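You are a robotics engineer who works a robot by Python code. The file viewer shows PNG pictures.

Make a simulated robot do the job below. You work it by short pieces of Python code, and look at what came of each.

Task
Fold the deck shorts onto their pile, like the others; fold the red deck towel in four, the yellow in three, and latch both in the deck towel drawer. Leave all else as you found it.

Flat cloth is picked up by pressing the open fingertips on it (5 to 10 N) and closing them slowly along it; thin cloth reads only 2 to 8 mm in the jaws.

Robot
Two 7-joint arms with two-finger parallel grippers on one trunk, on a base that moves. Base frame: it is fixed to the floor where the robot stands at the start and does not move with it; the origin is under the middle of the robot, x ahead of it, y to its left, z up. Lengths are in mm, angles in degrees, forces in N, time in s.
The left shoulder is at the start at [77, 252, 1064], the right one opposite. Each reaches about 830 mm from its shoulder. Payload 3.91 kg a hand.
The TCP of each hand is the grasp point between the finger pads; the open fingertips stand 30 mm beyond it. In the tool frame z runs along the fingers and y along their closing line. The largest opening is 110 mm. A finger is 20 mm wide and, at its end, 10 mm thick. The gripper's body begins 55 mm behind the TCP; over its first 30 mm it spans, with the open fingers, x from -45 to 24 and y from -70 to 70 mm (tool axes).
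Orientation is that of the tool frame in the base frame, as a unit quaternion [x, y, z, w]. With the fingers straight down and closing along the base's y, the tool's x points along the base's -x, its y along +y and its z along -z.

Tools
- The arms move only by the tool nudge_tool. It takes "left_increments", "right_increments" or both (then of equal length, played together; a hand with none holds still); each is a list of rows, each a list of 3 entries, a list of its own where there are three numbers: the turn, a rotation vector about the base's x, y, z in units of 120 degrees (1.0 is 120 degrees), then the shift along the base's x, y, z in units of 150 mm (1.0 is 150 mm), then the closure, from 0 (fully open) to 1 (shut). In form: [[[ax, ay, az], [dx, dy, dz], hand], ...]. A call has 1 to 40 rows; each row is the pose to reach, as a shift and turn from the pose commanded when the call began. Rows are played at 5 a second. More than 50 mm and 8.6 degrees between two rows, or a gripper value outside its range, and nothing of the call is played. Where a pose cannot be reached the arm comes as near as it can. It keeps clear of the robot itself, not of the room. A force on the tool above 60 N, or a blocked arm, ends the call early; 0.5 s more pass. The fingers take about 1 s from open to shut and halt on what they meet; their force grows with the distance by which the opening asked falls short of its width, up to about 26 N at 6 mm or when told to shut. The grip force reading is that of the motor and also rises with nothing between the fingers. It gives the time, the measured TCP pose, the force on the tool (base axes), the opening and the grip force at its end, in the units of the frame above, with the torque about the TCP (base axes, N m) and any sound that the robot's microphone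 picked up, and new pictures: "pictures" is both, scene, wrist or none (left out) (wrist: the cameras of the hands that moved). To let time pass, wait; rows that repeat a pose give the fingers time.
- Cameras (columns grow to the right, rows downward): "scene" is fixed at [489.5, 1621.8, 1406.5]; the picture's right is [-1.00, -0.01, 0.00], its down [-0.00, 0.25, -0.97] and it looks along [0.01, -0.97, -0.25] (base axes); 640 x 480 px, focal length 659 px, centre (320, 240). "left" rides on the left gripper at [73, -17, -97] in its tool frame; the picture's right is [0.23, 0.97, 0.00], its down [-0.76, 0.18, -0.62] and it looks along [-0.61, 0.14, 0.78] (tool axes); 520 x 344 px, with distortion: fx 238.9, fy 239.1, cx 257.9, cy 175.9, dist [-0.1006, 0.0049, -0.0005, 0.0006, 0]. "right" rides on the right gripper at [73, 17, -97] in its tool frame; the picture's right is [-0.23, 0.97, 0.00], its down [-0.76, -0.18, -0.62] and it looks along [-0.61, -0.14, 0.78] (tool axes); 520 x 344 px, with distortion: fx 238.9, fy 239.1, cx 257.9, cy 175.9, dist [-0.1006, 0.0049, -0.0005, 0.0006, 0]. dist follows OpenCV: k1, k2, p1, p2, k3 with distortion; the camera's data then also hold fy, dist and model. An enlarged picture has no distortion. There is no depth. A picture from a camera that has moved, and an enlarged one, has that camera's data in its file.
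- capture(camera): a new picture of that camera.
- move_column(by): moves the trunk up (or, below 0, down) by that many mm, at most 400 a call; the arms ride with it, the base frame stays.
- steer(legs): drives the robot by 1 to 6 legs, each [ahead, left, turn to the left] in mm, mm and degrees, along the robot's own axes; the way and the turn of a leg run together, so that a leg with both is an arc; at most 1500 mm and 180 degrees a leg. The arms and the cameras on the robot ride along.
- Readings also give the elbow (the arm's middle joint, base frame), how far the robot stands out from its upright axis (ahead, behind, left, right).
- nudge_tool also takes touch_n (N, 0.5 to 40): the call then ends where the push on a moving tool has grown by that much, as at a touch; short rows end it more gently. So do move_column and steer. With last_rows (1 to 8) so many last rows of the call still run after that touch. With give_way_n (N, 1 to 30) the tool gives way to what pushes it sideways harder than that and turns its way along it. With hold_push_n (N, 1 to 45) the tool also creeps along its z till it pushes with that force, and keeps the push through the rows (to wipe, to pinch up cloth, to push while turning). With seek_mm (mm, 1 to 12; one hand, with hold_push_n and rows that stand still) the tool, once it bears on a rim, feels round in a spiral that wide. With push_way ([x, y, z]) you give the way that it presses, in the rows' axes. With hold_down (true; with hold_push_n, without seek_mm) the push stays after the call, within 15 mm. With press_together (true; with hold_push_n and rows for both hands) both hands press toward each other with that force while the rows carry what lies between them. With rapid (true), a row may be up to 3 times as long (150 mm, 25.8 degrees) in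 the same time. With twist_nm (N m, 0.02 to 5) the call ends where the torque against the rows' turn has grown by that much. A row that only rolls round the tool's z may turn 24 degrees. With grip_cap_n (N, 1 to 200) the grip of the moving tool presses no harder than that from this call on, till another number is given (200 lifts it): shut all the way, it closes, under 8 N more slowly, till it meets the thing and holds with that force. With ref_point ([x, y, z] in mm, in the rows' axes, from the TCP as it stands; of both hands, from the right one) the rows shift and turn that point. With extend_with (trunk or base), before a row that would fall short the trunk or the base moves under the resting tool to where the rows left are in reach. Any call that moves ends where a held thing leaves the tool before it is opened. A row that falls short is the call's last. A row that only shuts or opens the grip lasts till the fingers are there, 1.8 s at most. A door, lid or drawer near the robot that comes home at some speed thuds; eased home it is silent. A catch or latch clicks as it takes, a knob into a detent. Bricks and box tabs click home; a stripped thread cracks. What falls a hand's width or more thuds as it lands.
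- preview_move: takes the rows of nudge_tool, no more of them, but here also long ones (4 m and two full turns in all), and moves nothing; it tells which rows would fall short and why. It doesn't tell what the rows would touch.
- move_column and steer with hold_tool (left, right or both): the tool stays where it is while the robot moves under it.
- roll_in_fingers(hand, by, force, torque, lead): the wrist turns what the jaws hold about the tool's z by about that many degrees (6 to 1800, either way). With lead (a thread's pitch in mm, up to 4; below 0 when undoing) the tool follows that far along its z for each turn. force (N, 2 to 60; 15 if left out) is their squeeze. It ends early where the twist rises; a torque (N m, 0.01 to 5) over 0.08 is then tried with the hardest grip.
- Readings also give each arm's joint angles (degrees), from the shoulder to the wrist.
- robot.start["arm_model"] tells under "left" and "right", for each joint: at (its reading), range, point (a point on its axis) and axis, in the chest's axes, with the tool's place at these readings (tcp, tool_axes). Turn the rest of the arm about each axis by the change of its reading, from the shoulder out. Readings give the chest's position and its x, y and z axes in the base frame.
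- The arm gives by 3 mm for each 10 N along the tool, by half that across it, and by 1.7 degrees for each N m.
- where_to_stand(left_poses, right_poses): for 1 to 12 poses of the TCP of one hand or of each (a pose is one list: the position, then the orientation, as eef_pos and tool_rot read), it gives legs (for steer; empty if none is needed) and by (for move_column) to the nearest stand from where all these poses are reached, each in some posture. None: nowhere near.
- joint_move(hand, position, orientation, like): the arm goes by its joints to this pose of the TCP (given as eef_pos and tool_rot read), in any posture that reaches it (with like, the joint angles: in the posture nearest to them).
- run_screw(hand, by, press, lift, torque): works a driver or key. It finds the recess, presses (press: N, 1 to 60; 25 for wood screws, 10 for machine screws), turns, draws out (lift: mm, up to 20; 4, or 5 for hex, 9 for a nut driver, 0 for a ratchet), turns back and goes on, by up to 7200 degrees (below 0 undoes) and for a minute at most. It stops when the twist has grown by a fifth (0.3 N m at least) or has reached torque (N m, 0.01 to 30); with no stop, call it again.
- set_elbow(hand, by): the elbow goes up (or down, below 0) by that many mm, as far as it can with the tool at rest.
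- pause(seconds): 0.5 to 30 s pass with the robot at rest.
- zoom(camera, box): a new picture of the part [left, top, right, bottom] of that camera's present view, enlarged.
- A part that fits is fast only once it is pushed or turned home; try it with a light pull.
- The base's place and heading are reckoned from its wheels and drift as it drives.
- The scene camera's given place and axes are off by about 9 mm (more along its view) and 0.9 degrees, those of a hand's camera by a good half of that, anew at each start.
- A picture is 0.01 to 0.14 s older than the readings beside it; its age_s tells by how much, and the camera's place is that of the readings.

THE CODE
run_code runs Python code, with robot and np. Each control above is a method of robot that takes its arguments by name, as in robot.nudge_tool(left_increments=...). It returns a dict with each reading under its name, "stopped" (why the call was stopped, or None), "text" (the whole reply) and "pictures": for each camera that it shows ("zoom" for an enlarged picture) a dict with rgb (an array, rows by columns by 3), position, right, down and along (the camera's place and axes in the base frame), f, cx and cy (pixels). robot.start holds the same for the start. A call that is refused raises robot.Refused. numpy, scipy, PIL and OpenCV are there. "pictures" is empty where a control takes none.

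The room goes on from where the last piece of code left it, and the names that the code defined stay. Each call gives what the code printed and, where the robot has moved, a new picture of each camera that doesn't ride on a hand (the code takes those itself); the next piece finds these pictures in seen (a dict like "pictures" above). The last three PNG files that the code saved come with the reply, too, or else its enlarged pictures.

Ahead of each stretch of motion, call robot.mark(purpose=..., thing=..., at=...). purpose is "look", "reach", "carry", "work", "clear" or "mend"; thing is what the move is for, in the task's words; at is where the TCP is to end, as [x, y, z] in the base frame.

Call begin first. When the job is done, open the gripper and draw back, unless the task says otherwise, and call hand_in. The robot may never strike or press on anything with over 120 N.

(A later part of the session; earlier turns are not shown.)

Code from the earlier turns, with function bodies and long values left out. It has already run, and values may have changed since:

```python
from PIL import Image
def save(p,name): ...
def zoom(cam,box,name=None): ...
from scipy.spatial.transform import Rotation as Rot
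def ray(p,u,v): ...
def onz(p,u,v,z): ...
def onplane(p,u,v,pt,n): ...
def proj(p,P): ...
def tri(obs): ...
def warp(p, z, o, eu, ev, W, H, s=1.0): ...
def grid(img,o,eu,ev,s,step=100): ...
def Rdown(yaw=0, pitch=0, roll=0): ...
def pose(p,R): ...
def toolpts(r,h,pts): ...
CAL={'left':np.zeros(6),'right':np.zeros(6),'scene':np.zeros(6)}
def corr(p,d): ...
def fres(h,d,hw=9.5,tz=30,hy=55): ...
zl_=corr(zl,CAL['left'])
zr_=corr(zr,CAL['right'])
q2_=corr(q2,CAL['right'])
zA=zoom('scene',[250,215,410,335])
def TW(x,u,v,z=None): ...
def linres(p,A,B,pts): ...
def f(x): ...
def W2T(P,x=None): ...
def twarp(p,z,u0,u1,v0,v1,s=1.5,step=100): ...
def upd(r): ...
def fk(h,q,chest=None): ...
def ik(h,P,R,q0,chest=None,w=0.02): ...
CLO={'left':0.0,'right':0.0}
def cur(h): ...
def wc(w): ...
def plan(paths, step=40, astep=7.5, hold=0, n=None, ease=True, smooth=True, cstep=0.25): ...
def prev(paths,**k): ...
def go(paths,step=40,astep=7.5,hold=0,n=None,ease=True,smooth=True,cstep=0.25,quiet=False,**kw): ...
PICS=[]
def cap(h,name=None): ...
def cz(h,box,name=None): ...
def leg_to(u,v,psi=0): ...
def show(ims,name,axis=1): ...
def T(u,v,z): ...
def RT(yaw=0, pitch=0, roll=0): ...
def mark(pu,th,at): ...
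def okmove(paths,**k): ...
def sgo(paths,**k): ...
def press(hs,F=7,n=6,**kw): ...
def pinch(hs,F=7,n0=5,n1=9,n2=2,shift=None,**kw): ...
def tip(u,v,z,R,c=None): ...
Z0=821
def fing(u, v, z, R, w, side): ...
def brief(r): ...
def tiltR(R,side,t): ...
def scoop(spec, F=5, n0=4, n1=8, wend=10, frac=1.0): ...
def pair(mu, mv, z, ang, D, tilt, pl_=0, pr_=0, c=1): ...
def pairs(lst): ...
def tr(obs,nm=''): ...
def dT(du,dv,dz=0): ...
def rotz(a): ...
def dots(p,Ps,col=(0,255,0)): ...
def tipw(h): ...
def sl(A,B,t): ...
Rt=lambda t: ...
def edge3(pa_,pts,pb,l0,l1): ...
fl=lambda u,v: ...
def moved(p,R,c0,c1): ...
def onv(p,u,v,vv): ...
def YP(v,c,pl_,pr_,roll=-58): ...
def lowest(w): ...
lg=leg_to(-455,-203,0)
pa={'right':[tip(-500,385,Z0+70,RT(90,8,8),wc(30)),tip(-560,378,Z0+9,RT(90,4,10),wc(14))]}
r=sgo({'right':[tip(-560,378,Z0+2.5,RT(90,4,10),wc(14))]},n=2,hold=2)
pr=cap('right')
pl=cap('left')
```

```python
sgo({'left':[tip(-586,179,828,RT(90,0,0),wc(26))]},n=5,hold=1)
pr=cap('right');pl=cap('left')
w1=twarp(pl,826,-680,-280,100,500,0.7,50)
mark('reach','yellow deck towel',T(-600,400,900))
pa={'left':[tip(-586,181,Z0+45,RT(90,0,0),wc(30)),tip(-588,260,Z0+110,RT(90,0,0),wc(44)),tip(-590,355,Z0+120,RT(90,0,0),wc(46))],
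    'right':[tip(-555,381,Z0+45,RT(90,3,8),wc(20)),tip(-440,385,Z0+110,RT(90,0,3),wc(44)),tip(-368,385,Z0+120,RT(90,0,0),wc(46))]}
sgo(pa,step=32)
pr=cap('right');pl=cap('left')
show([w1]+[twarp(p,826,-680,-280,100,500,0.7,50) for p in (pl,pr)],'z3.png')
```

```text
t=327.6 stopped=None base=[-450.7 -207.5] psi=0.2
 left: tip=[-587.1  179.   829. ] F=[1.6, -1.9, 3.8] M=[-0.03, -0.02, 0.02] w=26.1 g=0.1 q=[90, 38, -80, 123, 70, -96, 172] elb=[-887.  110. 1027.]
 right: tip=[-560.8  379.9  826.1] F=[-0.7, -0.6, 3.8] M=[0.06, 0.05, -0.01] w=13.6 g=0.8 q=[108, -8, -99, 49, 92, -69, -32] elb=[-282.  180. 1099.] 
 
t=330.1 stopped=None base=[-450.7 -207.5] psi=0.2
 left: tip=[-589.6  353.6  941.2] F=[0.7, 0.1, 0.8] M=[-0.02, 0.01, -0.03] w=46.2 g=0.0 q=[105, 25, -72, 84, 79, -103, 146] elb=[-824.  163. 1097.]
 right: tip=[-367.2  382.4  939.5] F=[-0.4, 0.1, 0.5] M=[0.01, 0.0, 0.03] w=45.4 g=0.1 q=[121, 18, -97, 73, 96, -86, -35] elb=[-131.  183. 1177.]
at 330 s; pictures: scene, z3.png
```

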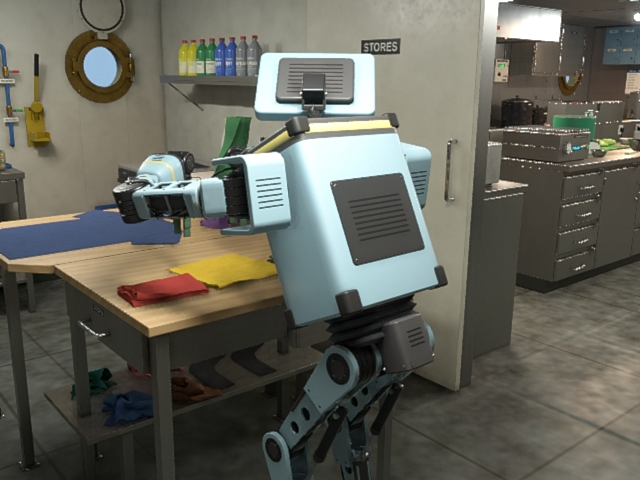

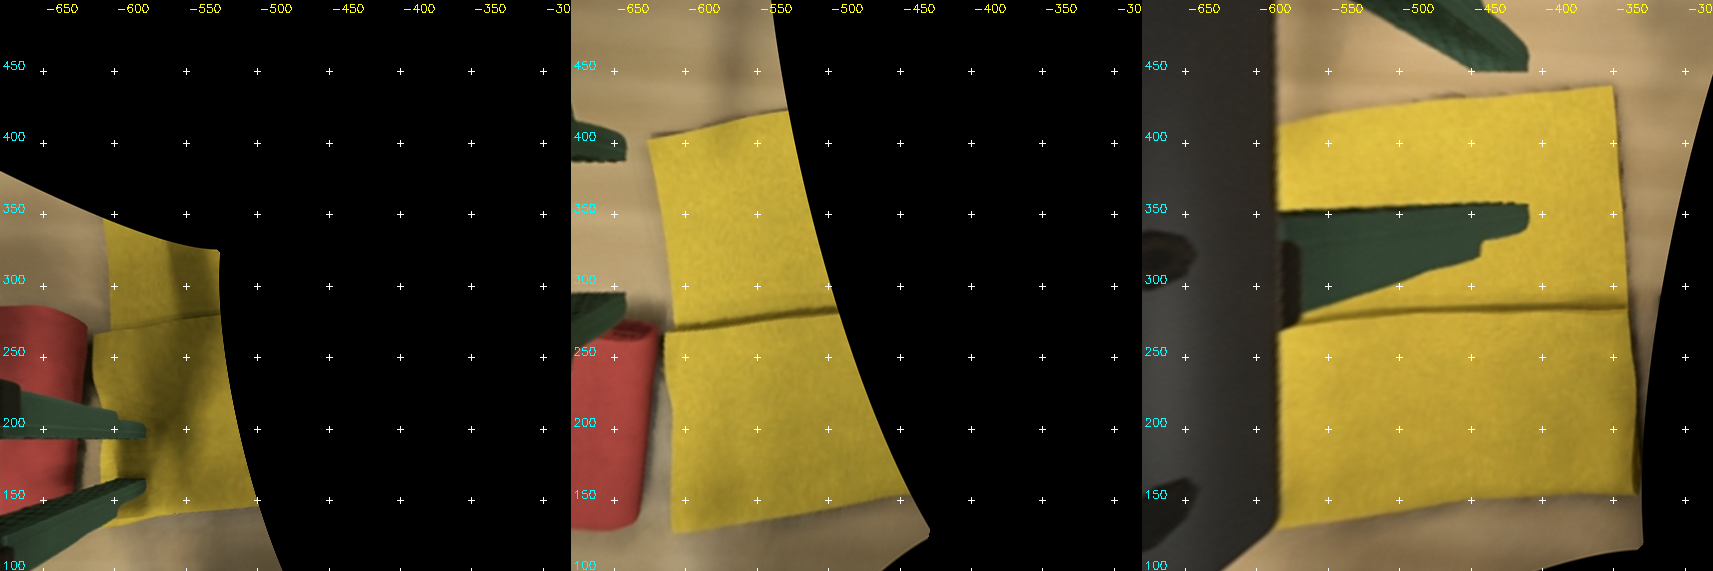

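```python
pa={'left':[tip(-594,370,Z0+95,RT(10),wc(40)),tip(-599,386,Z0+45,RT(-70),wc(36)),tip(-599,386.5,Z0+12,RT(-78),wc(36))],
    'right':[tip(-369,402,Z0+90,RT(93),wc(40)),tip(-371,416,Z0+45,RT(95),wc(36)),tip(-371,416,Z0+12,RT(95),wc(36))]}
print(okmove(pa,astep=8.2,step=20))
sgo(pa,astep=8.2,step=20)
pr=cap('right');pl=cap('left')
show([pl['rgb'],pr['rgb']],'z1.png')
show([twarp(pl,824,-660,-540,330,450,0.3,20),twarp(pr,824,-430,-310,360,480,0.3,20)],'z2.png')
```

```text
(True, 'every row is in reach', 23)
t=335.2 stopped=None base=[-450.6 -207.6] psi=0.2
 left: tip=[-597.6  386.7  832.1] F=[0.5, 0.0, 0.0] M=[0.0, -0.08, 0.03] w=36.0 g=0.0 q=[103, 23, -84, 73, 78, -87, -29] elb=[-808.  164. 1074.]
 right: tip=[-370.7  417.4  832.6] F=[0.6, 0.9, 0.5] M=[0.01, 0.01, 0.01] w=35.4 g=0.1 q=[112, 10, -101, 56, 94, -78, -49] elb=[-172.  190. 1117.]
at 335 s; pictures: scene, z1.png, z2.png
```

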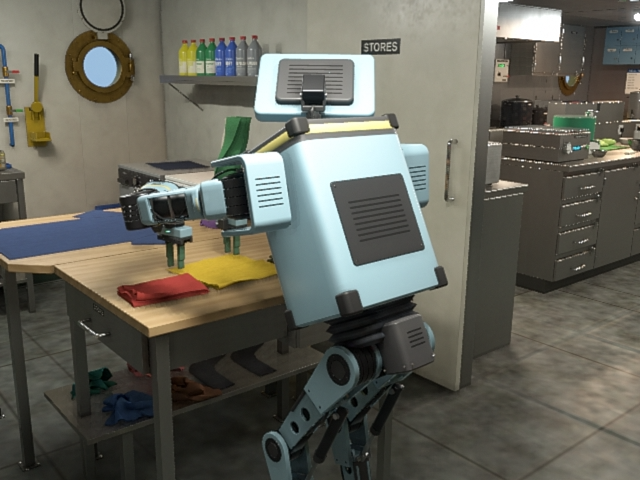

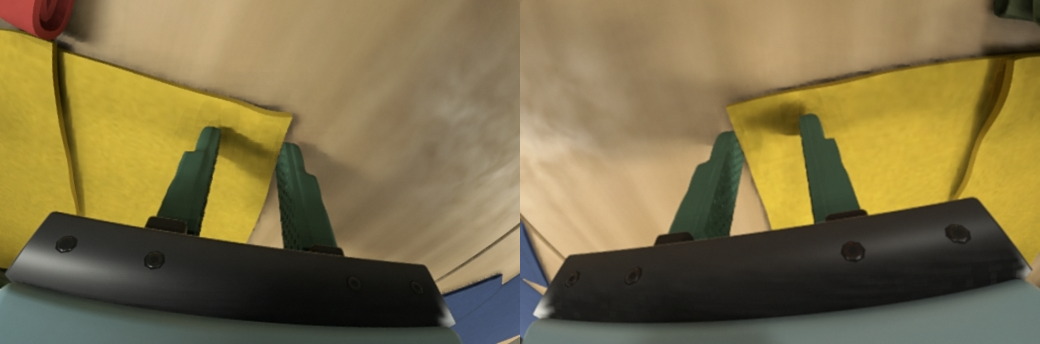

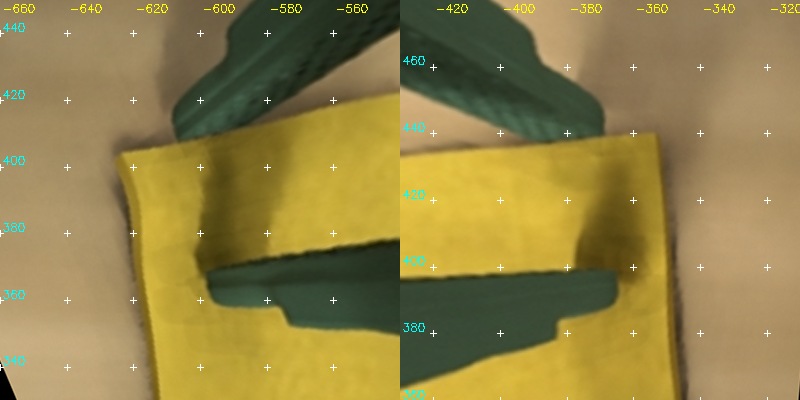

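```python
pinch(['left','right'],F=6,n0=4,n1=6,n2=2,shift={'left':dT(3,-14),'right':dT(1,-14)})
a=cz('left',[170,50,350,190]);b=cz('right',[170,50,350,190])
show([a['rgb'],b['rgb']],'z1.png')
```

```text
t=337.8 stopped=None base=[-450.7 -207.5] psi=0.2
 left: tip=[-594.9  373.2  824.2] F=[0.8, -1.5, 6.2] M=[-0.05, 0.0, -0.01] w=5.3 g=6.1 q=[102, 24, -84, 77, 77, -86, -26] elb=[-815.  161. 1067.]
 right: tip=[-372.5  405.1  821.8] F=[1.0, -1.1, 5.7] M=[0.0, -0.06, 0.0] w=6.2 g=4.9 q=[112, 12, -102, 62, 92, -77, -45] elb=[-163.  188. 1113.]
at 338 s; pictures: scene, z1.png
```

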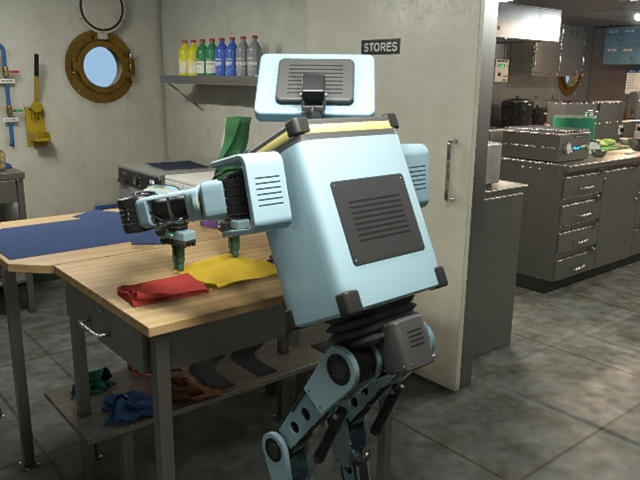

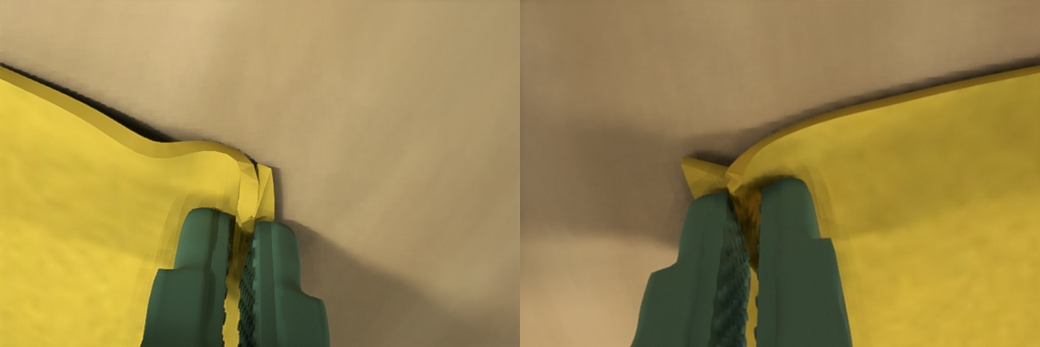

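```python
pa={'left':[tip(-593,352,Z0+48,RT(-79,3),1),tip(-590,285,Z0+86,RT(-81,10),1),tip(-586,225,Z0+64,RT(-83,20),1),tip(-583,198,Z0+22,RT(-84,28),1)],
    'right':[tip(-370,380,Z0+54,RT(95,3),1),tip(-365,302,Z0+96,RT(95,10),1),tip(-361,232,Z0+70,RT(95,20),1),tip(-358,202,Z0+22,RT(95,28),1)]}
mark('work','yellow deck towel',pa['left'][-1][0])
sgo(pa,step=20,hold=1)
pr=cap('right');pl=cap('left')
show([pl['rgb'],pr['rgb']],'z1.png')
s1=cz('scene',[130,210,290,310],'z2.png')
```

```text
t=341.6 stopped=None base=[-450.6 -207.6] psi=0.2
 left: tip=[-583.8  199.   840.2] F=[0.7, -0.4, -0.5] M=[-0.02, 0.02, 0.01] w=4.5 g=4.3 q=[96, 38, -95, 137, 39, -94, 14] elb=[-892.  117. 1047.]
 right: tip=[-357.6  199.6  842.8] F=[-0.3, 0.0, -0.1] M=[0.01, 0.02, 0.0] w=5.9 g=3.3 q=[116, 28, -114, 134, 47, -84, 20] elb=[ -73.  165. 1136.]
at 342 s; pictures: scene, z1.png, z2.png
```

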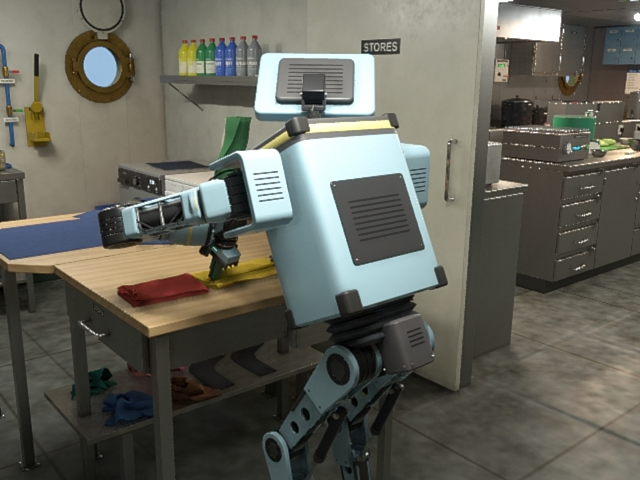

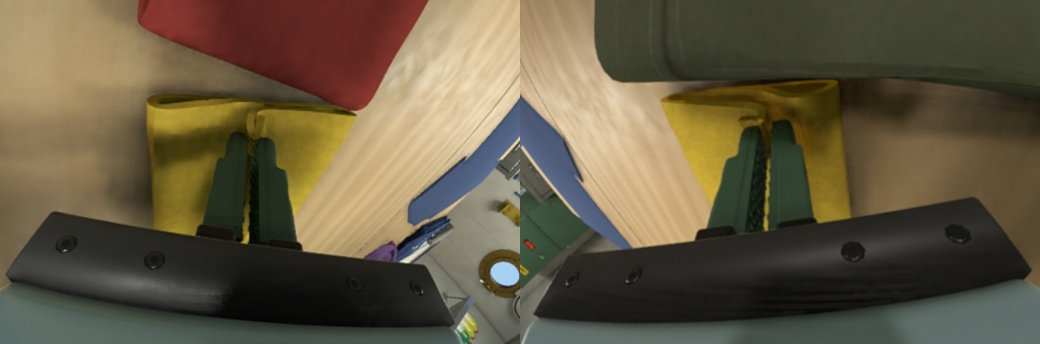

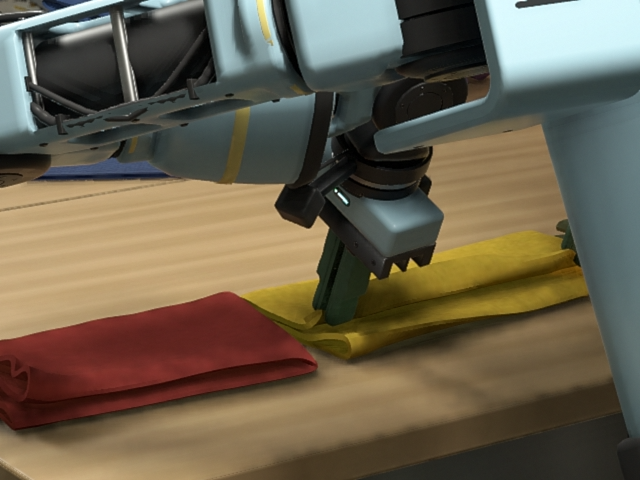

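```python
mark('clear','yellow deck towel',T(-582,176,880))
pa={'left':[tip(-581,176,Z0+25,RT(-84,6),wc(54))],'right':[tip(-356,180,Z0+25,RT(95,6),wc(54))]}
sgo(pa,n=6,hold=1)
pr=cap('right');pl=cap('left')
show([pl['rgb'],pr['rgb']],'z1.png')
s1=cz('scene',[130,210,290,310],'z2.png')
```

```text
t=343.4 stopped=None base=[-450.6 -207.6] psi=0.2
 left: tip=[-580.9  174.5  844.9] F=[-0.2, -0.1, -0.1] M=[0.03, 0.02, 0.01] w=54.2 g=0.0 q=[99, 38, -88, 129, 68, -92, 6] elb=[-889.  124. 1064.]
 right: tip=[-355.6  179.7  844. ] F=[-0.4, -0.3, 0.0] M=[-0.03, 0.02, 0.0] w=53.9 g=0.0 q=[118, 31, -108, 126, 75, -76, 3] elb=[ -57.  158. 1148.]
at 343 s; pictures: scene, z1.png, z2.png
```

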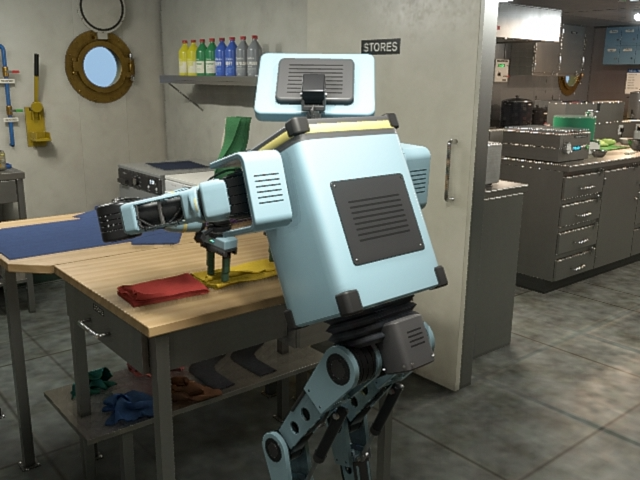

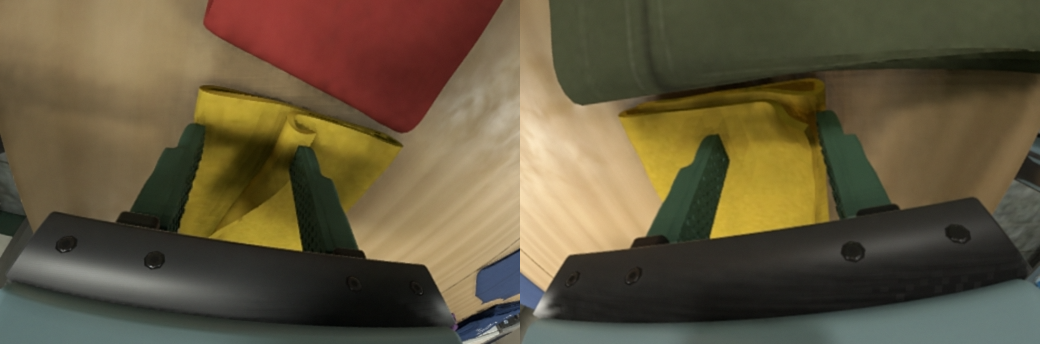

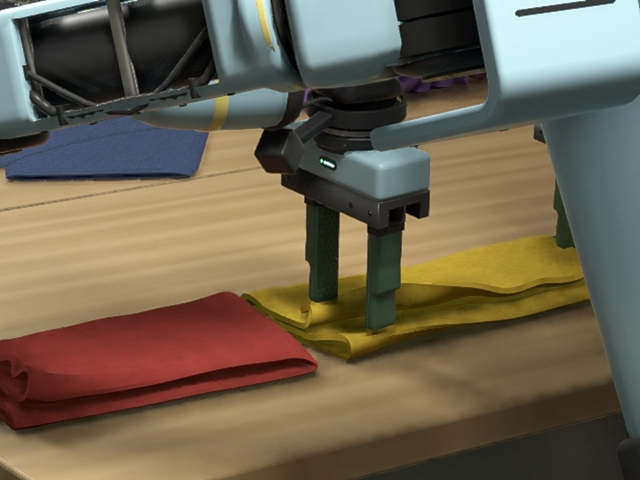

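```python
pa={'left':[tip(-582,165,Z0+21,RT(-84,0),wc(54)),tip(-579,135,Z0+21,RT(-84,-3),wc(54)),tip(-580,128,Z0+70,RT(-84,-3),wc(60)),tip(-640,150,Z0+180,RT(-88,0),wc(90))],
    'right':[tip(-356,178,Z0+36,RT(95,4),wc(54)),tip(-357,175,Z0+70,RT(95,2),wc(56)),tip(-350,170,Z0+110,RT(93,0),wc(60)),tip(-320,160,Z0+185,RT(90,0),wc(70))]}
sgo(pa,step=22)
pr=cap('right');pl=cap('left')
show([pl['rgb'],pr['rgb']],'z1.png')
s1=cz('scene',[130,210,290,310],'z2.png')
show([twarp(p,831,-680,-280,80,380,0.7,50) for p in (pl,pr)],'z3.png')
```

```text
t=346.4 stopped=None base=[-450.6 -207.6] psi=0.2
 left: tip=[-641.   150.8 1002. ] F=[0.7, 0.5, 0.4] M=[0.01, 0.0, -0.02] w=90.1 g=0.0 q=[115, 48, -73, 133, 101, -103, -2] elb=[-936.   95. 1152.]
 right: tip=[-318.3  160.3 1008.3] F=[-0.1, 0.4, -0.5] M=[0.0, 0.0, 0.02] w=69.9 g=0.0 q=[134, 40, -92, 128, 106, -89, -2] elb=[ -12.  119. 1223.]
at 346 s; pictures: scene, z1.png, z2.png, z3.png
```

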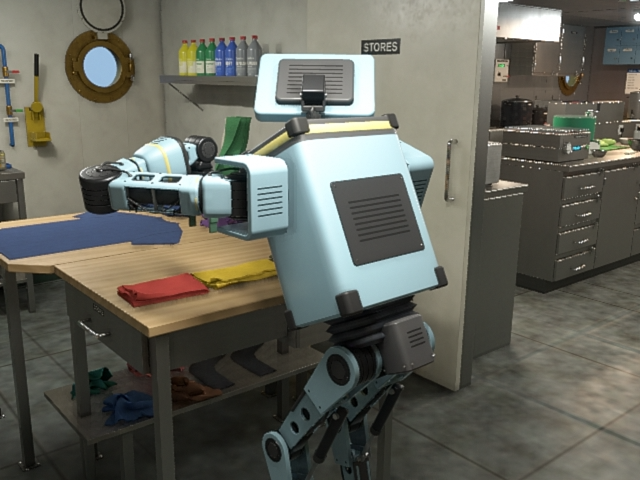

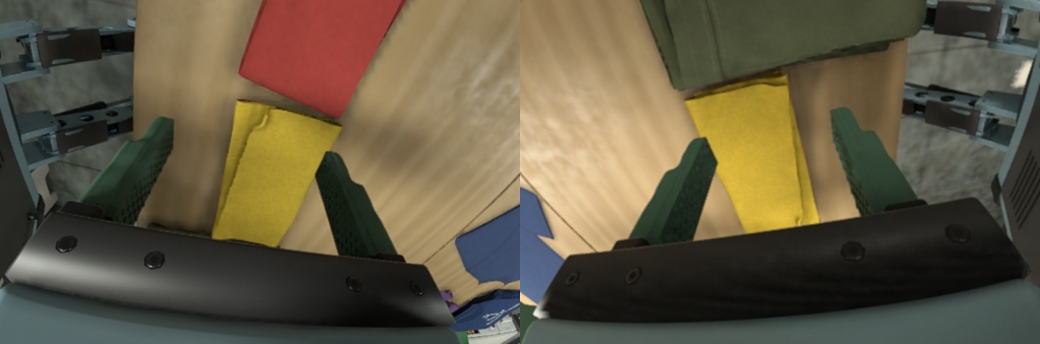

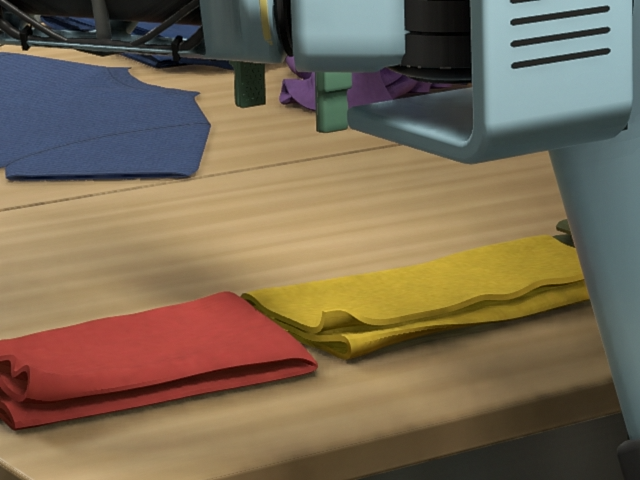

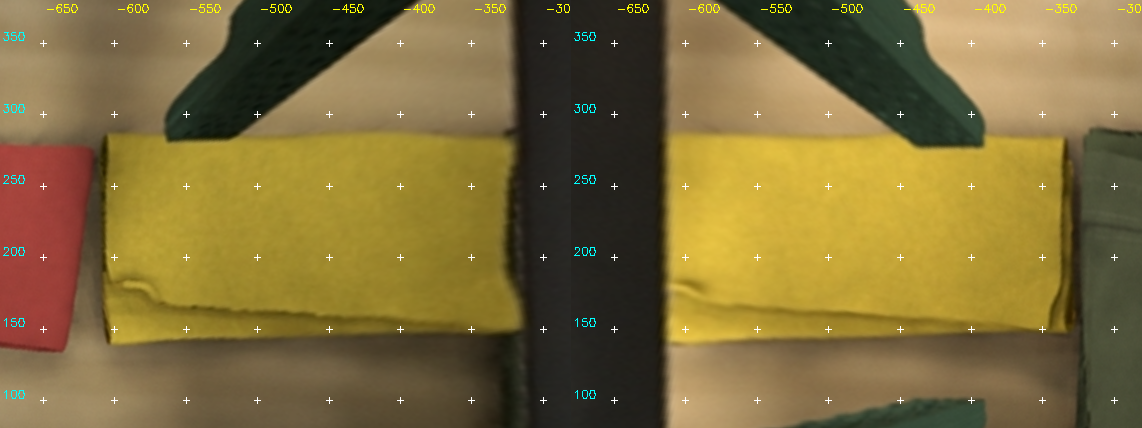

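```python
a=cz('left',[225,85,315,155]);s1=cz('scene',[190,262,240,300])
show([a['rgb'],s1['rgb']],'z1.png')
```

```text
at 346 s; pictures: z1.png
```

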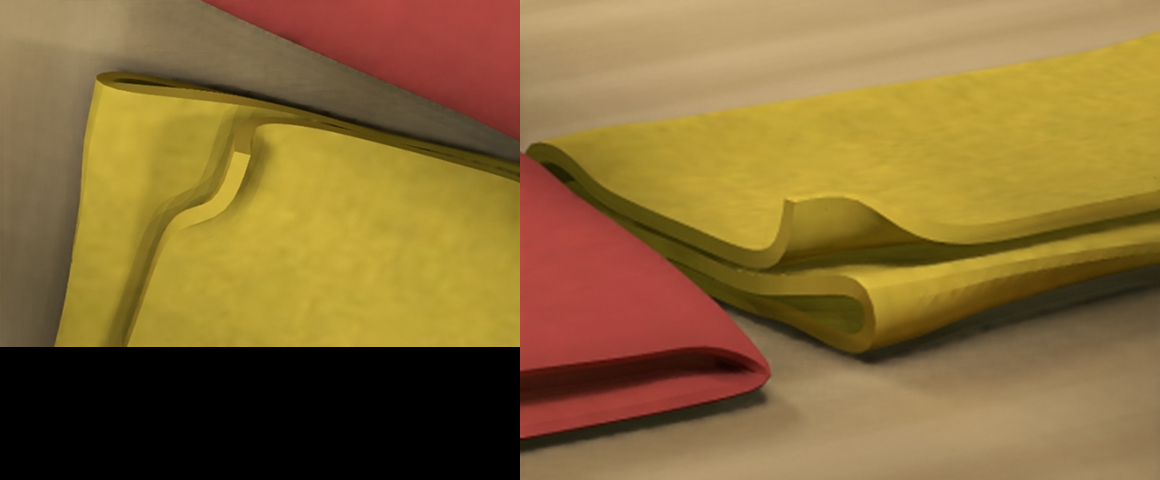

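```python
print(W2T(onz(a,243,153,848)),W2T(onz(a,222,205,846)))
mark('mend','yellow deck towel',T(-594,150,868))
sgo({'left':[tip(-600,174,Z0+70,RT(-90,0),wc(30)),tip(-594,177,Z0+16,RT(-90,0),wc(26))]},step=28,quiet=True)
a=cz('left',[170,50,350,190])
sgo({'left':[tip(-594,177,Z0+15.5,RT(-90,0),1)]},n=2,hold=2)
b=cz('left',[170,50,350,190]);show([a['rgb'],b['rgb']],'z1.png')
```

```text
[-600.4  179.8  848. ] [-584.1  178.9  846. ]
t=355.0 stopped=None base=[-450.6 -207.6] psi=0.2
 left: tip=[-593.8  177.8  837. ] F=[0.0, -0.7, -0.2] M=[-0.01, 0.03, -0.01] w=3.0 g=6.5 q=[98, 40, -88, 125, 74, -90, -6] elb=[-899.  119. 1062.]
 right: tip=[-318.3  160.4 1008.2] F=[0.6, 0.5, 0.3] M=[-0.04, -0.01, -0.01] w=69.9 g=0.0 q=[134, 40, -93, 128, 106, -89, -2] elb=[ -11.  120. 1228.]
at 355 s; pictures: scene, z1.png
```

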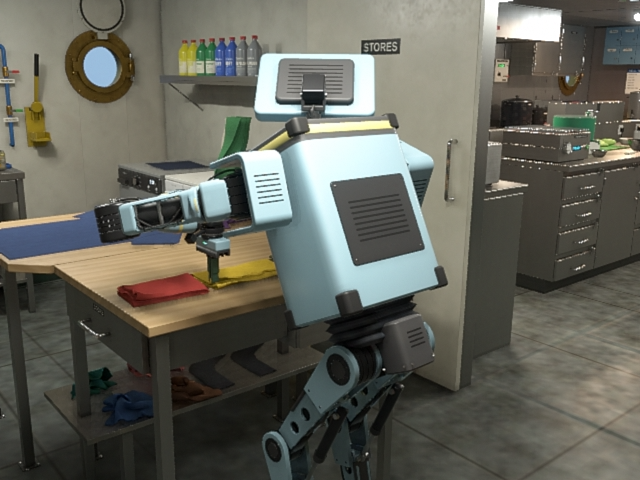

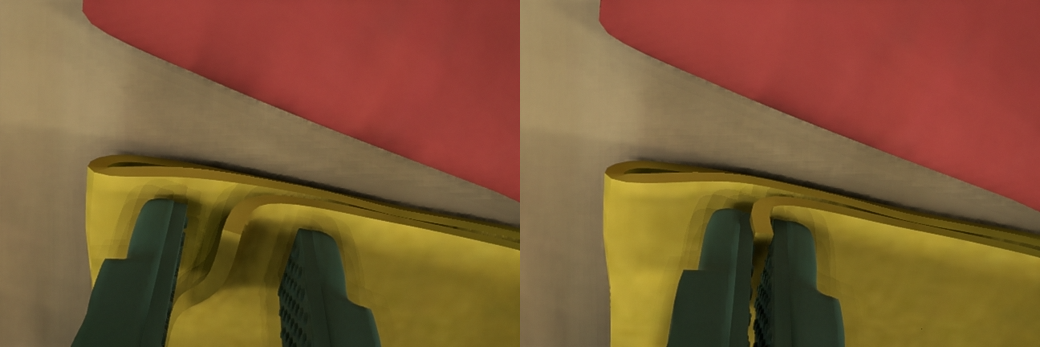

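```python
sgo({'left':[tip(-595,168,Z0+30,RT(-90,6),1),tip(-596,149,Z0+27,RT(-90,14),1),tip(-596,149,Z0+21,RT(-90,15),1)]},step=8,astep=4,quiet=True)
mark('clear','yellow deck towel',T(-640,130,1020))
sgo({'left':[tip(-596,143,Z0+23,RT(-90,8),wc(24)),tip(-597,128,Z0+24,RT(-90,2),wc(26)),tip(-600,122,Z0+75,RT(-90,0),wc(50)),tip(-640,135,Z0+170,RT(-90,0),wc(80))]},step=22,cstep=.08)
pr=cap('right');pl=cap('left')
s1=cz('scene',[150,230,290,320],'z2.png')
show([twarp(p,831,-680,-280,80,380,0.7,50) for p in (pl,pr)],'z3.png')
```

```text
t=359.9 stopped=None base=[-450.6 -207.6] psi=0.2
 left: tip=[-640.1  134.9  991.1] F=[-0.4, 0.8, 0.2] M=[0.01, -0.02, 0.0] w=80.4 g=0.1 q=[114, 49, -73, 137, 100, -102, -2] elb=[-939.   97. 1142.]
 right: tip=[-318.3  160.4 1008.4] F=[-0.1, -0.3, 0.2] M=[0.0, 0.0, 0.0] w=69.9 g=0.1 q=[134, 40, -92, 128, 106, -89, -2] elb=[ -13.  119. 1223.]
at 360 s; pictures: scene, z2.png, z3.png
```

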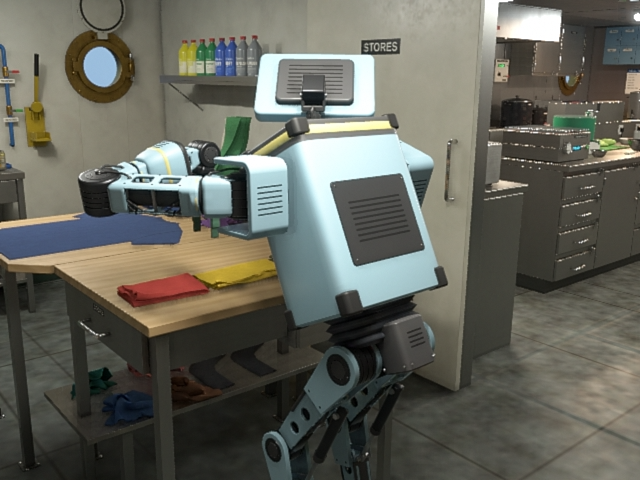

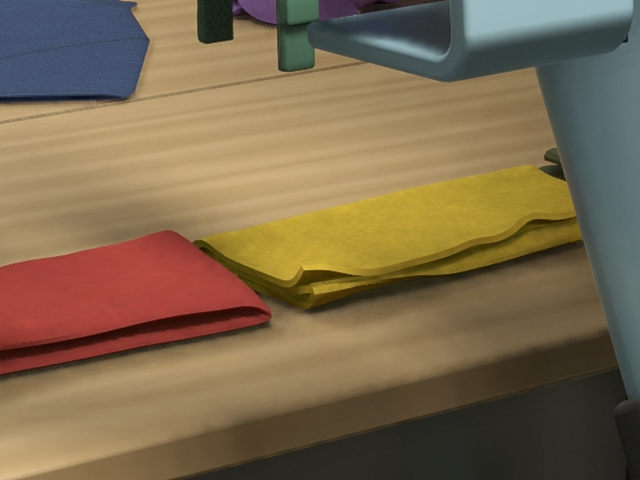

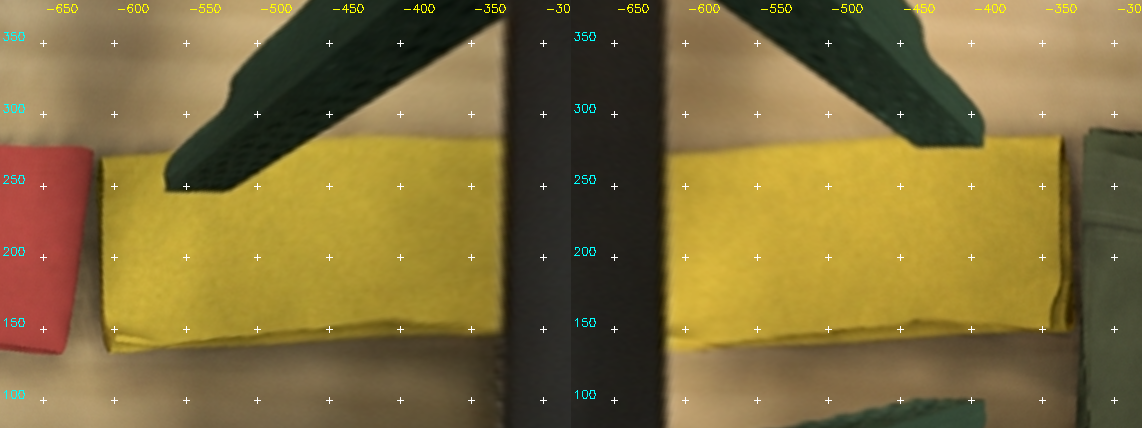

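```python
lg=leg_to(-485,-405,0);print(lg)
mark('reach','deck towel drawer latch',T(-85,-130,790))
r=upd(robot.steer(legs=[lg]));brief(r)
pr=cap('right');pl=cap('left')
show([pl['rgb'],pr['rgb']],'z1.png')
sA=corr(z3_0,CAL['scene']) if 'z3_0' in globals() else None
print('latch wing end',tr([(corr(zA,CAL['scene']),537,291),(q2_,231,72)]))
print('handle',tr([(corr(zA,CAL['scene']),487,411),(zr_,296,72),(zl_,287,26)]),tr([(corr(zA,CAL['scene']),352,450),(zl_,363,143),(zr_,360,139)]))
for nm,(u,v) in dict(tl=(199,381),tr=(567,286),br=(562,420)).items(): print(nm,onv(corr(zA,CAL['scene']),u,v,0))
```

```text
[-197.36756592372072, 34.82598752612128, -0.244272209440652]
t=362.0 stopped=None base=[-487.2 -395.9] psi=-0.1
 left: tip=[-673.2  -58.8  990.2] F=[-0.1, 0.2, 0.2] M=[0.0, 0.02, 0.0] w=80.4 g=0.0 q=[114, 49, -73, 137, 100, -102, -2] elb=[-970. -100. 1146.]
 right: tip=[-351.9  -35.5 1007.3] F=[0.0, -0.1, -0.4] M=[0.01, -0.01, 0.01] w=69.9 g=0.1 q=[134, 40, -92, 128, 106, -89, -2] elb=[ -43.  -76. 1227.] 
 
 [-105.4  -13.3  768.2] [0.8, 0.8]
latch wing end [-105.4  -13.3  768.2]
 [-166.4  -20.6  687. ] [3.7, 2.2, 5.2]
 [-303.8  -22.2  687.1] [1.7, 5.0, 3.3]
handle [-166.4  -20.6  687. ] [-303.8  -22.2  687.1]
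tl [-427.6    0.   762.2]
tr [-57.1   0.  759.1]
br [-57.1   0.  645.7]
at 362 s; pictures: scene, z1.png
```

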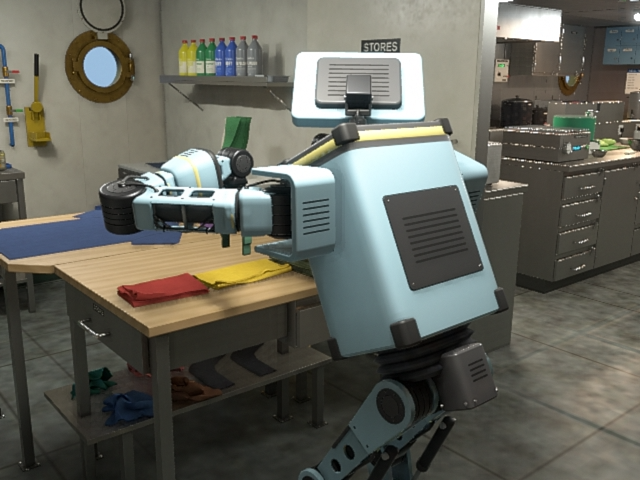

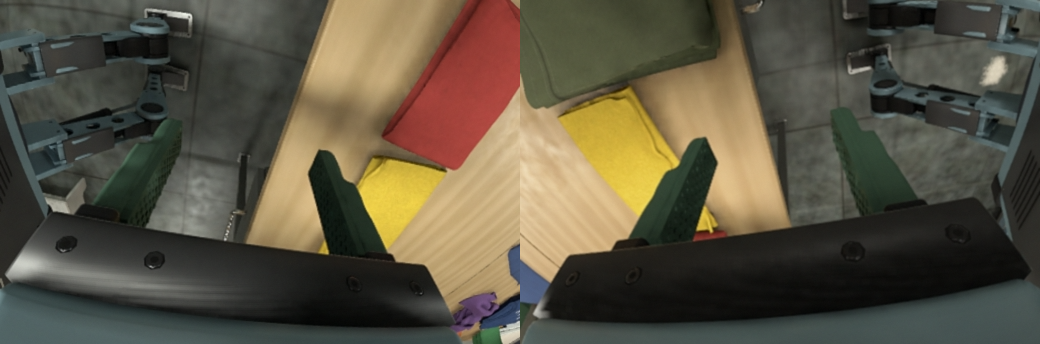

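```python
for yaw in (0,180):
  for pit in (90,75):
    Rg=RT(yaw,pit)
    base=[tip(-200,-110,930,RT(45 if yaw==0 else 135,42),wc(50)),tip(-105,-100,772,Rg,wc(40)),tip(-105,2,770,Rg,wc(40))]
    q,e,an=ik('right',base[2][0],Rg,[40,40,-30,100,40,-50,0 if yaw==0 else -150]); print(yaw,pit,np.round(q),round(e),W2T(fk('right',q)[2][3]))
    for s_ in(90,-90):
        w=base+[tip(-105,2,770,Rg*Rot.from_euler('z',s_,degrees=True),1)]
        print('  ',s_,okmove({'right':w},astep=8.3,step=48)[1][:200])
```

```text
0 90 [-12.  23.   6. 111.  32.  17.  -9.] 0 [-103.2 -504.4  885.3]
   90 right hand would fall short: row 3, 4, 5, 6, 7, 8, 9, 10, 11, 12, 13, 14, 15, 16, 17, 18, 19, 20, 21, 22, 23, 24, 25, 26, 27, 28, 29, 30, 31, 32, 33, 34, 35 (row 3: joint 4 at its end (1 is at the sho
   -90 right hand would fall short: row 3, 4, 5, 6, 7, 8, 9, 10, 11, 12, 13, 14, 15, 16, 17, 18, 19, 20, 21, 22, 23, 24, 25, 26, 27, 28, 29, 30, 31, 32, 33, 34, 35 (row 3: joint 4 at its end (1 is at the sho
0 75 [-13.  19.  13. 121.  30. -10.  -7.] 0 [-123.1 -513.7  882. ]
   90 right hand would fall short: row 4, 5, 6, 7, 8, 9, 10, 11, 12, 13, 14, 15, 16, 17, 18, 19, 20, 21, 22, 23, 24, 25, 26, 27, 28, 29, 30, 31, 32, 33, 34, 35, 36 (row 4: joint 4 at its end (1 is at the sh
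   -90 right hand would fall short: row 4, 5, 6, 7, 8, 9, 10, 11, 12, 13, 14, 15, 16, 17, 18, 19, 20, 21, 22, 23, 24, 25, 26, 27, 28, 29, 30, 31, 32, 33, 34, 35, 36 (row 4: joint 4 at its end (1 is at the sh
180 90 [ -11.   18.   10.  111.   11.   15. -170.] 0 [-129.  -507.2  875.3]
   90 right hand would fall short: row 4, 5, 6, 7, 8, 9, 10, 11, 12, 13, 14, 15, 16, 17, 18, 19, 20, 21, 22, 23, 24, 25, 26, 27, 28, 29, 30, 31, 32, 33, 34, 35 (row 4: joint 4 at its end (1 is at the should
   -90 right hand would fall short: row 4, 5, 6, 7, 8, 9, 10, 11, 12, 13, 14, 15, 16, 17, 18, 19, 20, 21, 22, 23, 24, 25, 26, 27, 28, 29, 30, 31, 32, 33, 34, 35 (row 4: joint 4 at its end (1 is at the should
180 75 [ -13.   21.   12.  121.   14.   -9. -170.] 0 [-109.  -513.1  888.1]
   90 right hand would fall short: row 4, 5, 6, 7, 8, 9, 10, 11, 12, 13, 14, 15, 16, 17, 18, 19, 20, 21, 22, 23, 24, 25, 26, 27, 28, 29, 30, 31, 32, 33, 34, 35, 36 (row 4: joint 4 at its end (1 is at the sh
   -90 right hand would fall short: row 4, 5, 6, 7, 8, 9, 10, 11, 12, 13, 14, 15, 16, 17, 18, 19, 20, 21, 22, 23, 24, 25, 26, 27, 28, 29, 30, 31, 32, 33, 34, 35, 36 (row 4: joint 4 at its end (1 is at the sh
at 362 s; pictures: scene
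```

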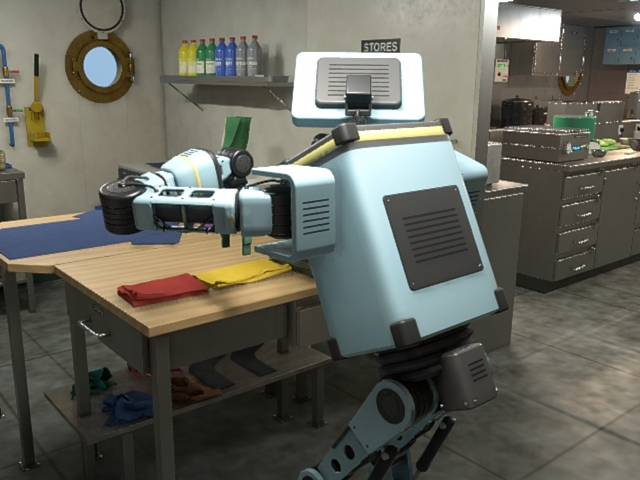

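```python
Rg=RT(0,90)
base=[tip(-200,-35,960,RT(62,4),wc(60)),tip(-80,-55,880,RT(32,12),wc(50)),tip(-60,-95,770,RT(8,42),wc(44)),tip(-105,-90,772,Rg,wc(40))]
print(okmove({'right':base},astep=8.3,step=45))
for s_ in(90,-90):
    w=base+[tip(-105,2,770,Rg,wc(40)),tip(-105,2,770,Rg*Rot.from_euler('z',s_,degrees=True),1)]
    print('  ',s_,okmove({'right':w},astep=8.3,step=48)[1][:200])
for yw in(90,-90):
    Rh=rotz(15)*RT(yw,80)
    w=base+[tip(-215,-60,695,Rh,wc(40)),tip(-215,-290,695,Rh,1)]
    print(' pull',yw,okmove({'right':w},astep=8.3,step=48)[1][:200])
```

```text
(True, 'every row is in reach', 20)
   90 right hand would fall short: row 26, 27, 28, 29, 30, 31, 32, 33 (row 26: joint 7 at its end (1 is at the shoulder); short by 0.0 mm and 8.0 degrees; another posture of the arm reaches the last pose; w
   -90 every row is in reach
Traceback (most recent call last):
  File "code133", line 11, in <module>
    print(' pull',yw,okmove({'right':w},astep=8.3,step=48)[1][:200])
                     ~~~~~~^^^^^^^^^^^^^^^^^^^^^^^^^^^^^^^
  File "code18", line 3, in okmove
    a=plan(paths,**k); r=robot.preview_move(**a); return r['text'].startswith('every row'),r['text'],len(next(iter(a.values())))
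                         ~~~~~~~~~~~~~~~~~~^^^^^
Refused: the rows must be a list of 1 to 40 entries
at 362 s; pictures: scene
```

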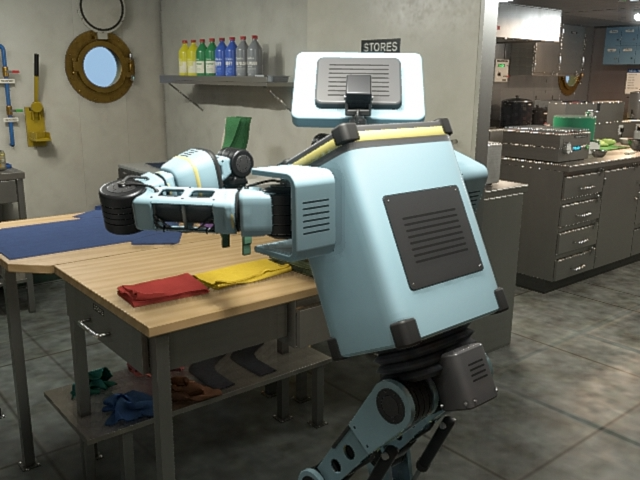

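```python
sgo({'right':base},astep=8,step=40)
pr=cap('right');a=cz('right',[150,40,370,200])
show([pr['rgb'][::-1,::-1],a['rgb'][::-1,::-1]],'z1.png')
```

```text
t=366.9 stopped=None base=[-487.2 -396.1] psi=-0.1
 left: tip=[-672.6  -58.6  991.5] F=[-0.8, 0.5, 0.3] M=[-0.01, -0.02, 0.01] w=80.4 g=0.0 q=[113, 49, -72, 137, 100, -102, -2] elb=[-973.  -93. 1142.]
 right: tip=[-104.   -90.7  773. ] F=[-0.2, 0.2, -0.1] M=[0.01, -0.05, -0.04] w=41.2 g=0.1 q=[66, 69, -133, 115, -80, -99, 140] elb=[  68. -266. 1024.]
at 367 s; pictures: scene, z1.png
```

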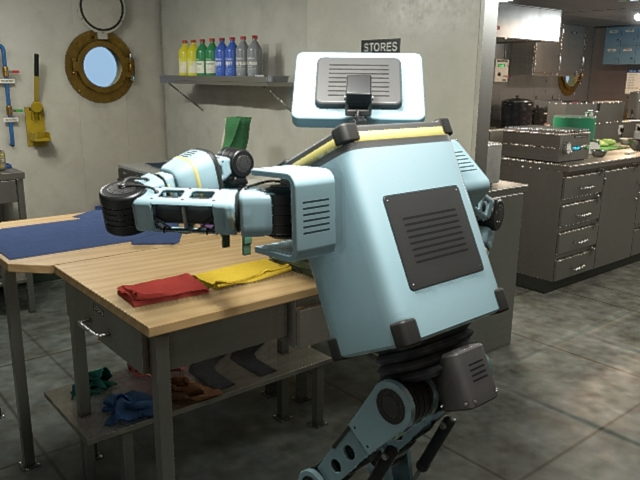

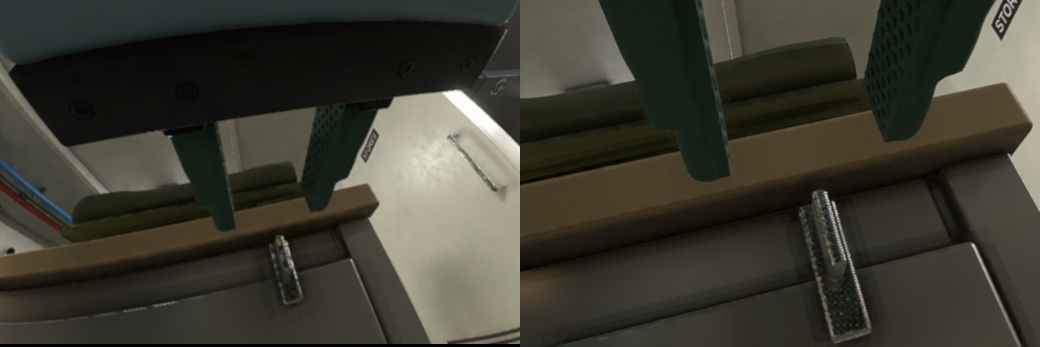

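```python
import inspect
pr=cap('right'); pl=cap('left')
a=cz('right',[150,40,370,200])
Image.fromarray(np.ascontiguousarray(a['rgb'][::-1,::-1]).astype(np.uint8)).save('a.png')
show([np.ascontiguousarray(pr['rgb'][::-1,::-1]).astype(np.uint8),pl['rgb'].astype(np.uint8)],'b.png')
s=robot.capture(camera='scene')['pictures']['scene']; Image.fromarray(s['rgb'].astype(np.uint8)).save('c.png')
print(a['rgb'].shape, W2T(pr['position']))
print(len(PICS))
brief(robot.preview_move(right_increments=[[[0,0,0],[0,0,0],CLO['right']]]))
```

```text
(347, 520, 3) [-125.9 -212.8  705. ]
134
t=None stopped=None base=[-487.2 -396.1] psi=-0.1
 left: tip=[-672.6  -58.6  991.5] F=[-0.8, 0.5, 0.3] M=[-0.01, -0.02, 0.01] w=80.4 g=0.0 q=[113, 49, -72, 137, 100, -102, -2] elb=[-973.  -93. 1142.]
 right: tip=[-104.   -90.7  773. ] F=[-0.2, 0.2, -0.1] M=[0.01, -0.05, -0.04] w=41.2 g=0.1 q=[66, 69, -133, 115, -80, -99, 140] elb=[  68. -266. 1024.] 
 every row is in reach
at 367 s; pictures: scene, a.png, b.png, c.png
```

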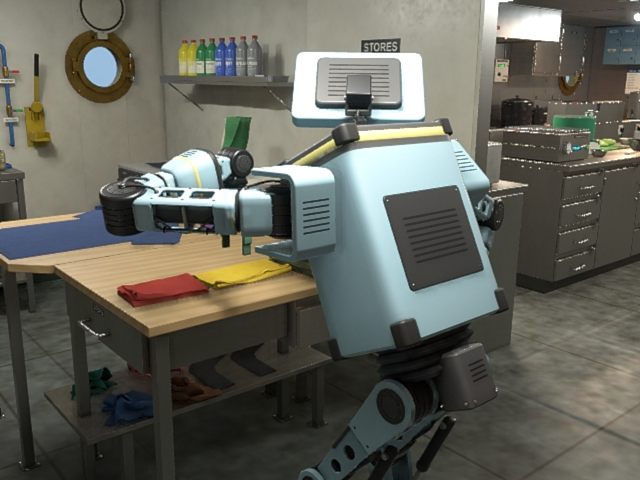

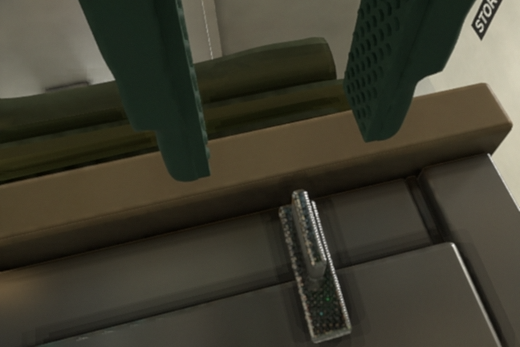

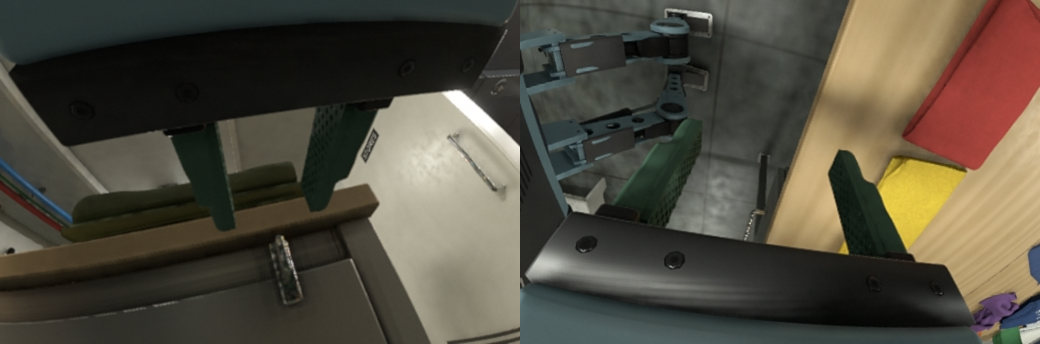

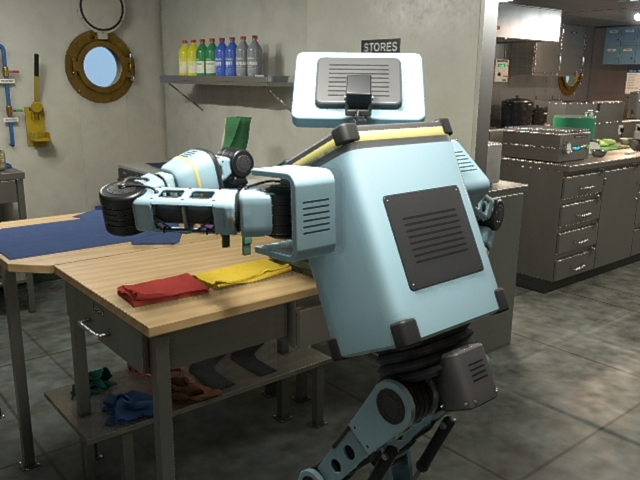

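```python
for nm,(x,y) in dict(wtop=(300,194),wbot=(318,268),tongue=(332,338),edgeTop=(300,124),edgeBot=(300,181),cornT=(486,83),cornB=(511,128),drw=(453,243),drwL=(200,299)).items():
    print(nm,[np.round(onv(a,*fl(x,y),vv),1).tolist() for vv in (-20,-10,0,10,20)])
b=cz('right',[185,45,275,125]); Image.fromarray(np.ascontiguousarray(b['rgb'][::-1,::-1]).astype(np.uint8)).save('a.png'); print(b['rgb'].shape)
```

```text
wtop [[-93.8, -20.0, 777.9], [-92.1, -10.0, 781.7], [-90.5, 0.0, 785.5], [-88.8, 10.0, 789.3], [-87.1, 20.0, 793.0]]
wbot [[-94.9, -20.0, 749.0], [-93.3, -10.0, 751.3], [-91.7, 0.0, 753.6], [-90.1, 10.0, 755.8], [-88.5, 20.0, 758.1]]
tongue [[-96.9, -20.0, 726.2], [-95.3, -10.0, 727.3], [-93.8, 0.0, 728.4], [-92.3, 10.0, 729.5], [-90.8, 20.0, 730.6]]
edgeTop [[-85.1, -20.0, 809.3], [-82.9, -10.0, 814.7], [-80.8, 0.0, 820.1], [-78.7, 10.0, 825.5], [-76.6, 20.0, 830.9]]
edgeBot [[-92.3, -20.0, 783.3], [-90.6, -10.0, 787.3], [-88.8, 0.0, 791.4], [-87.1, 10.0, 795.5], [-85.3, 20.0, 799.5]]
cornT [[7.4, -20.0, 810.9], [14.3, -10.0, 816.4], [21.2, -0.0, 821.9], [28.1, 10.0, 827.4], [35.0, 20.0, 832.9]]
cornB [[6.1, -20.0, 786.3], [13.0, -10.0, 790.5], [19.8, -0.0, 794.7], [26.6, 10.0, 798.9], [33.5, 20.0, 803.1]]
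drw [[-42.0, -20.0, 746.1], [-37.6, -10.0, 748.2], [-33.3, 0.0, 750.4], [-28.9, 10.0, 752.5], [-24.5, 20.0, 754.6]]
drwL [[-139.1, -20.0, 748.4], [-139.8, -10.0, 750.7], [-140.5, 0.0, 752.9], [-141.2, 10.0, 755.1], [-141.9, 20.0, 757.4]]
(347, 520, 3)
at 367 s; pictures: a.png
```

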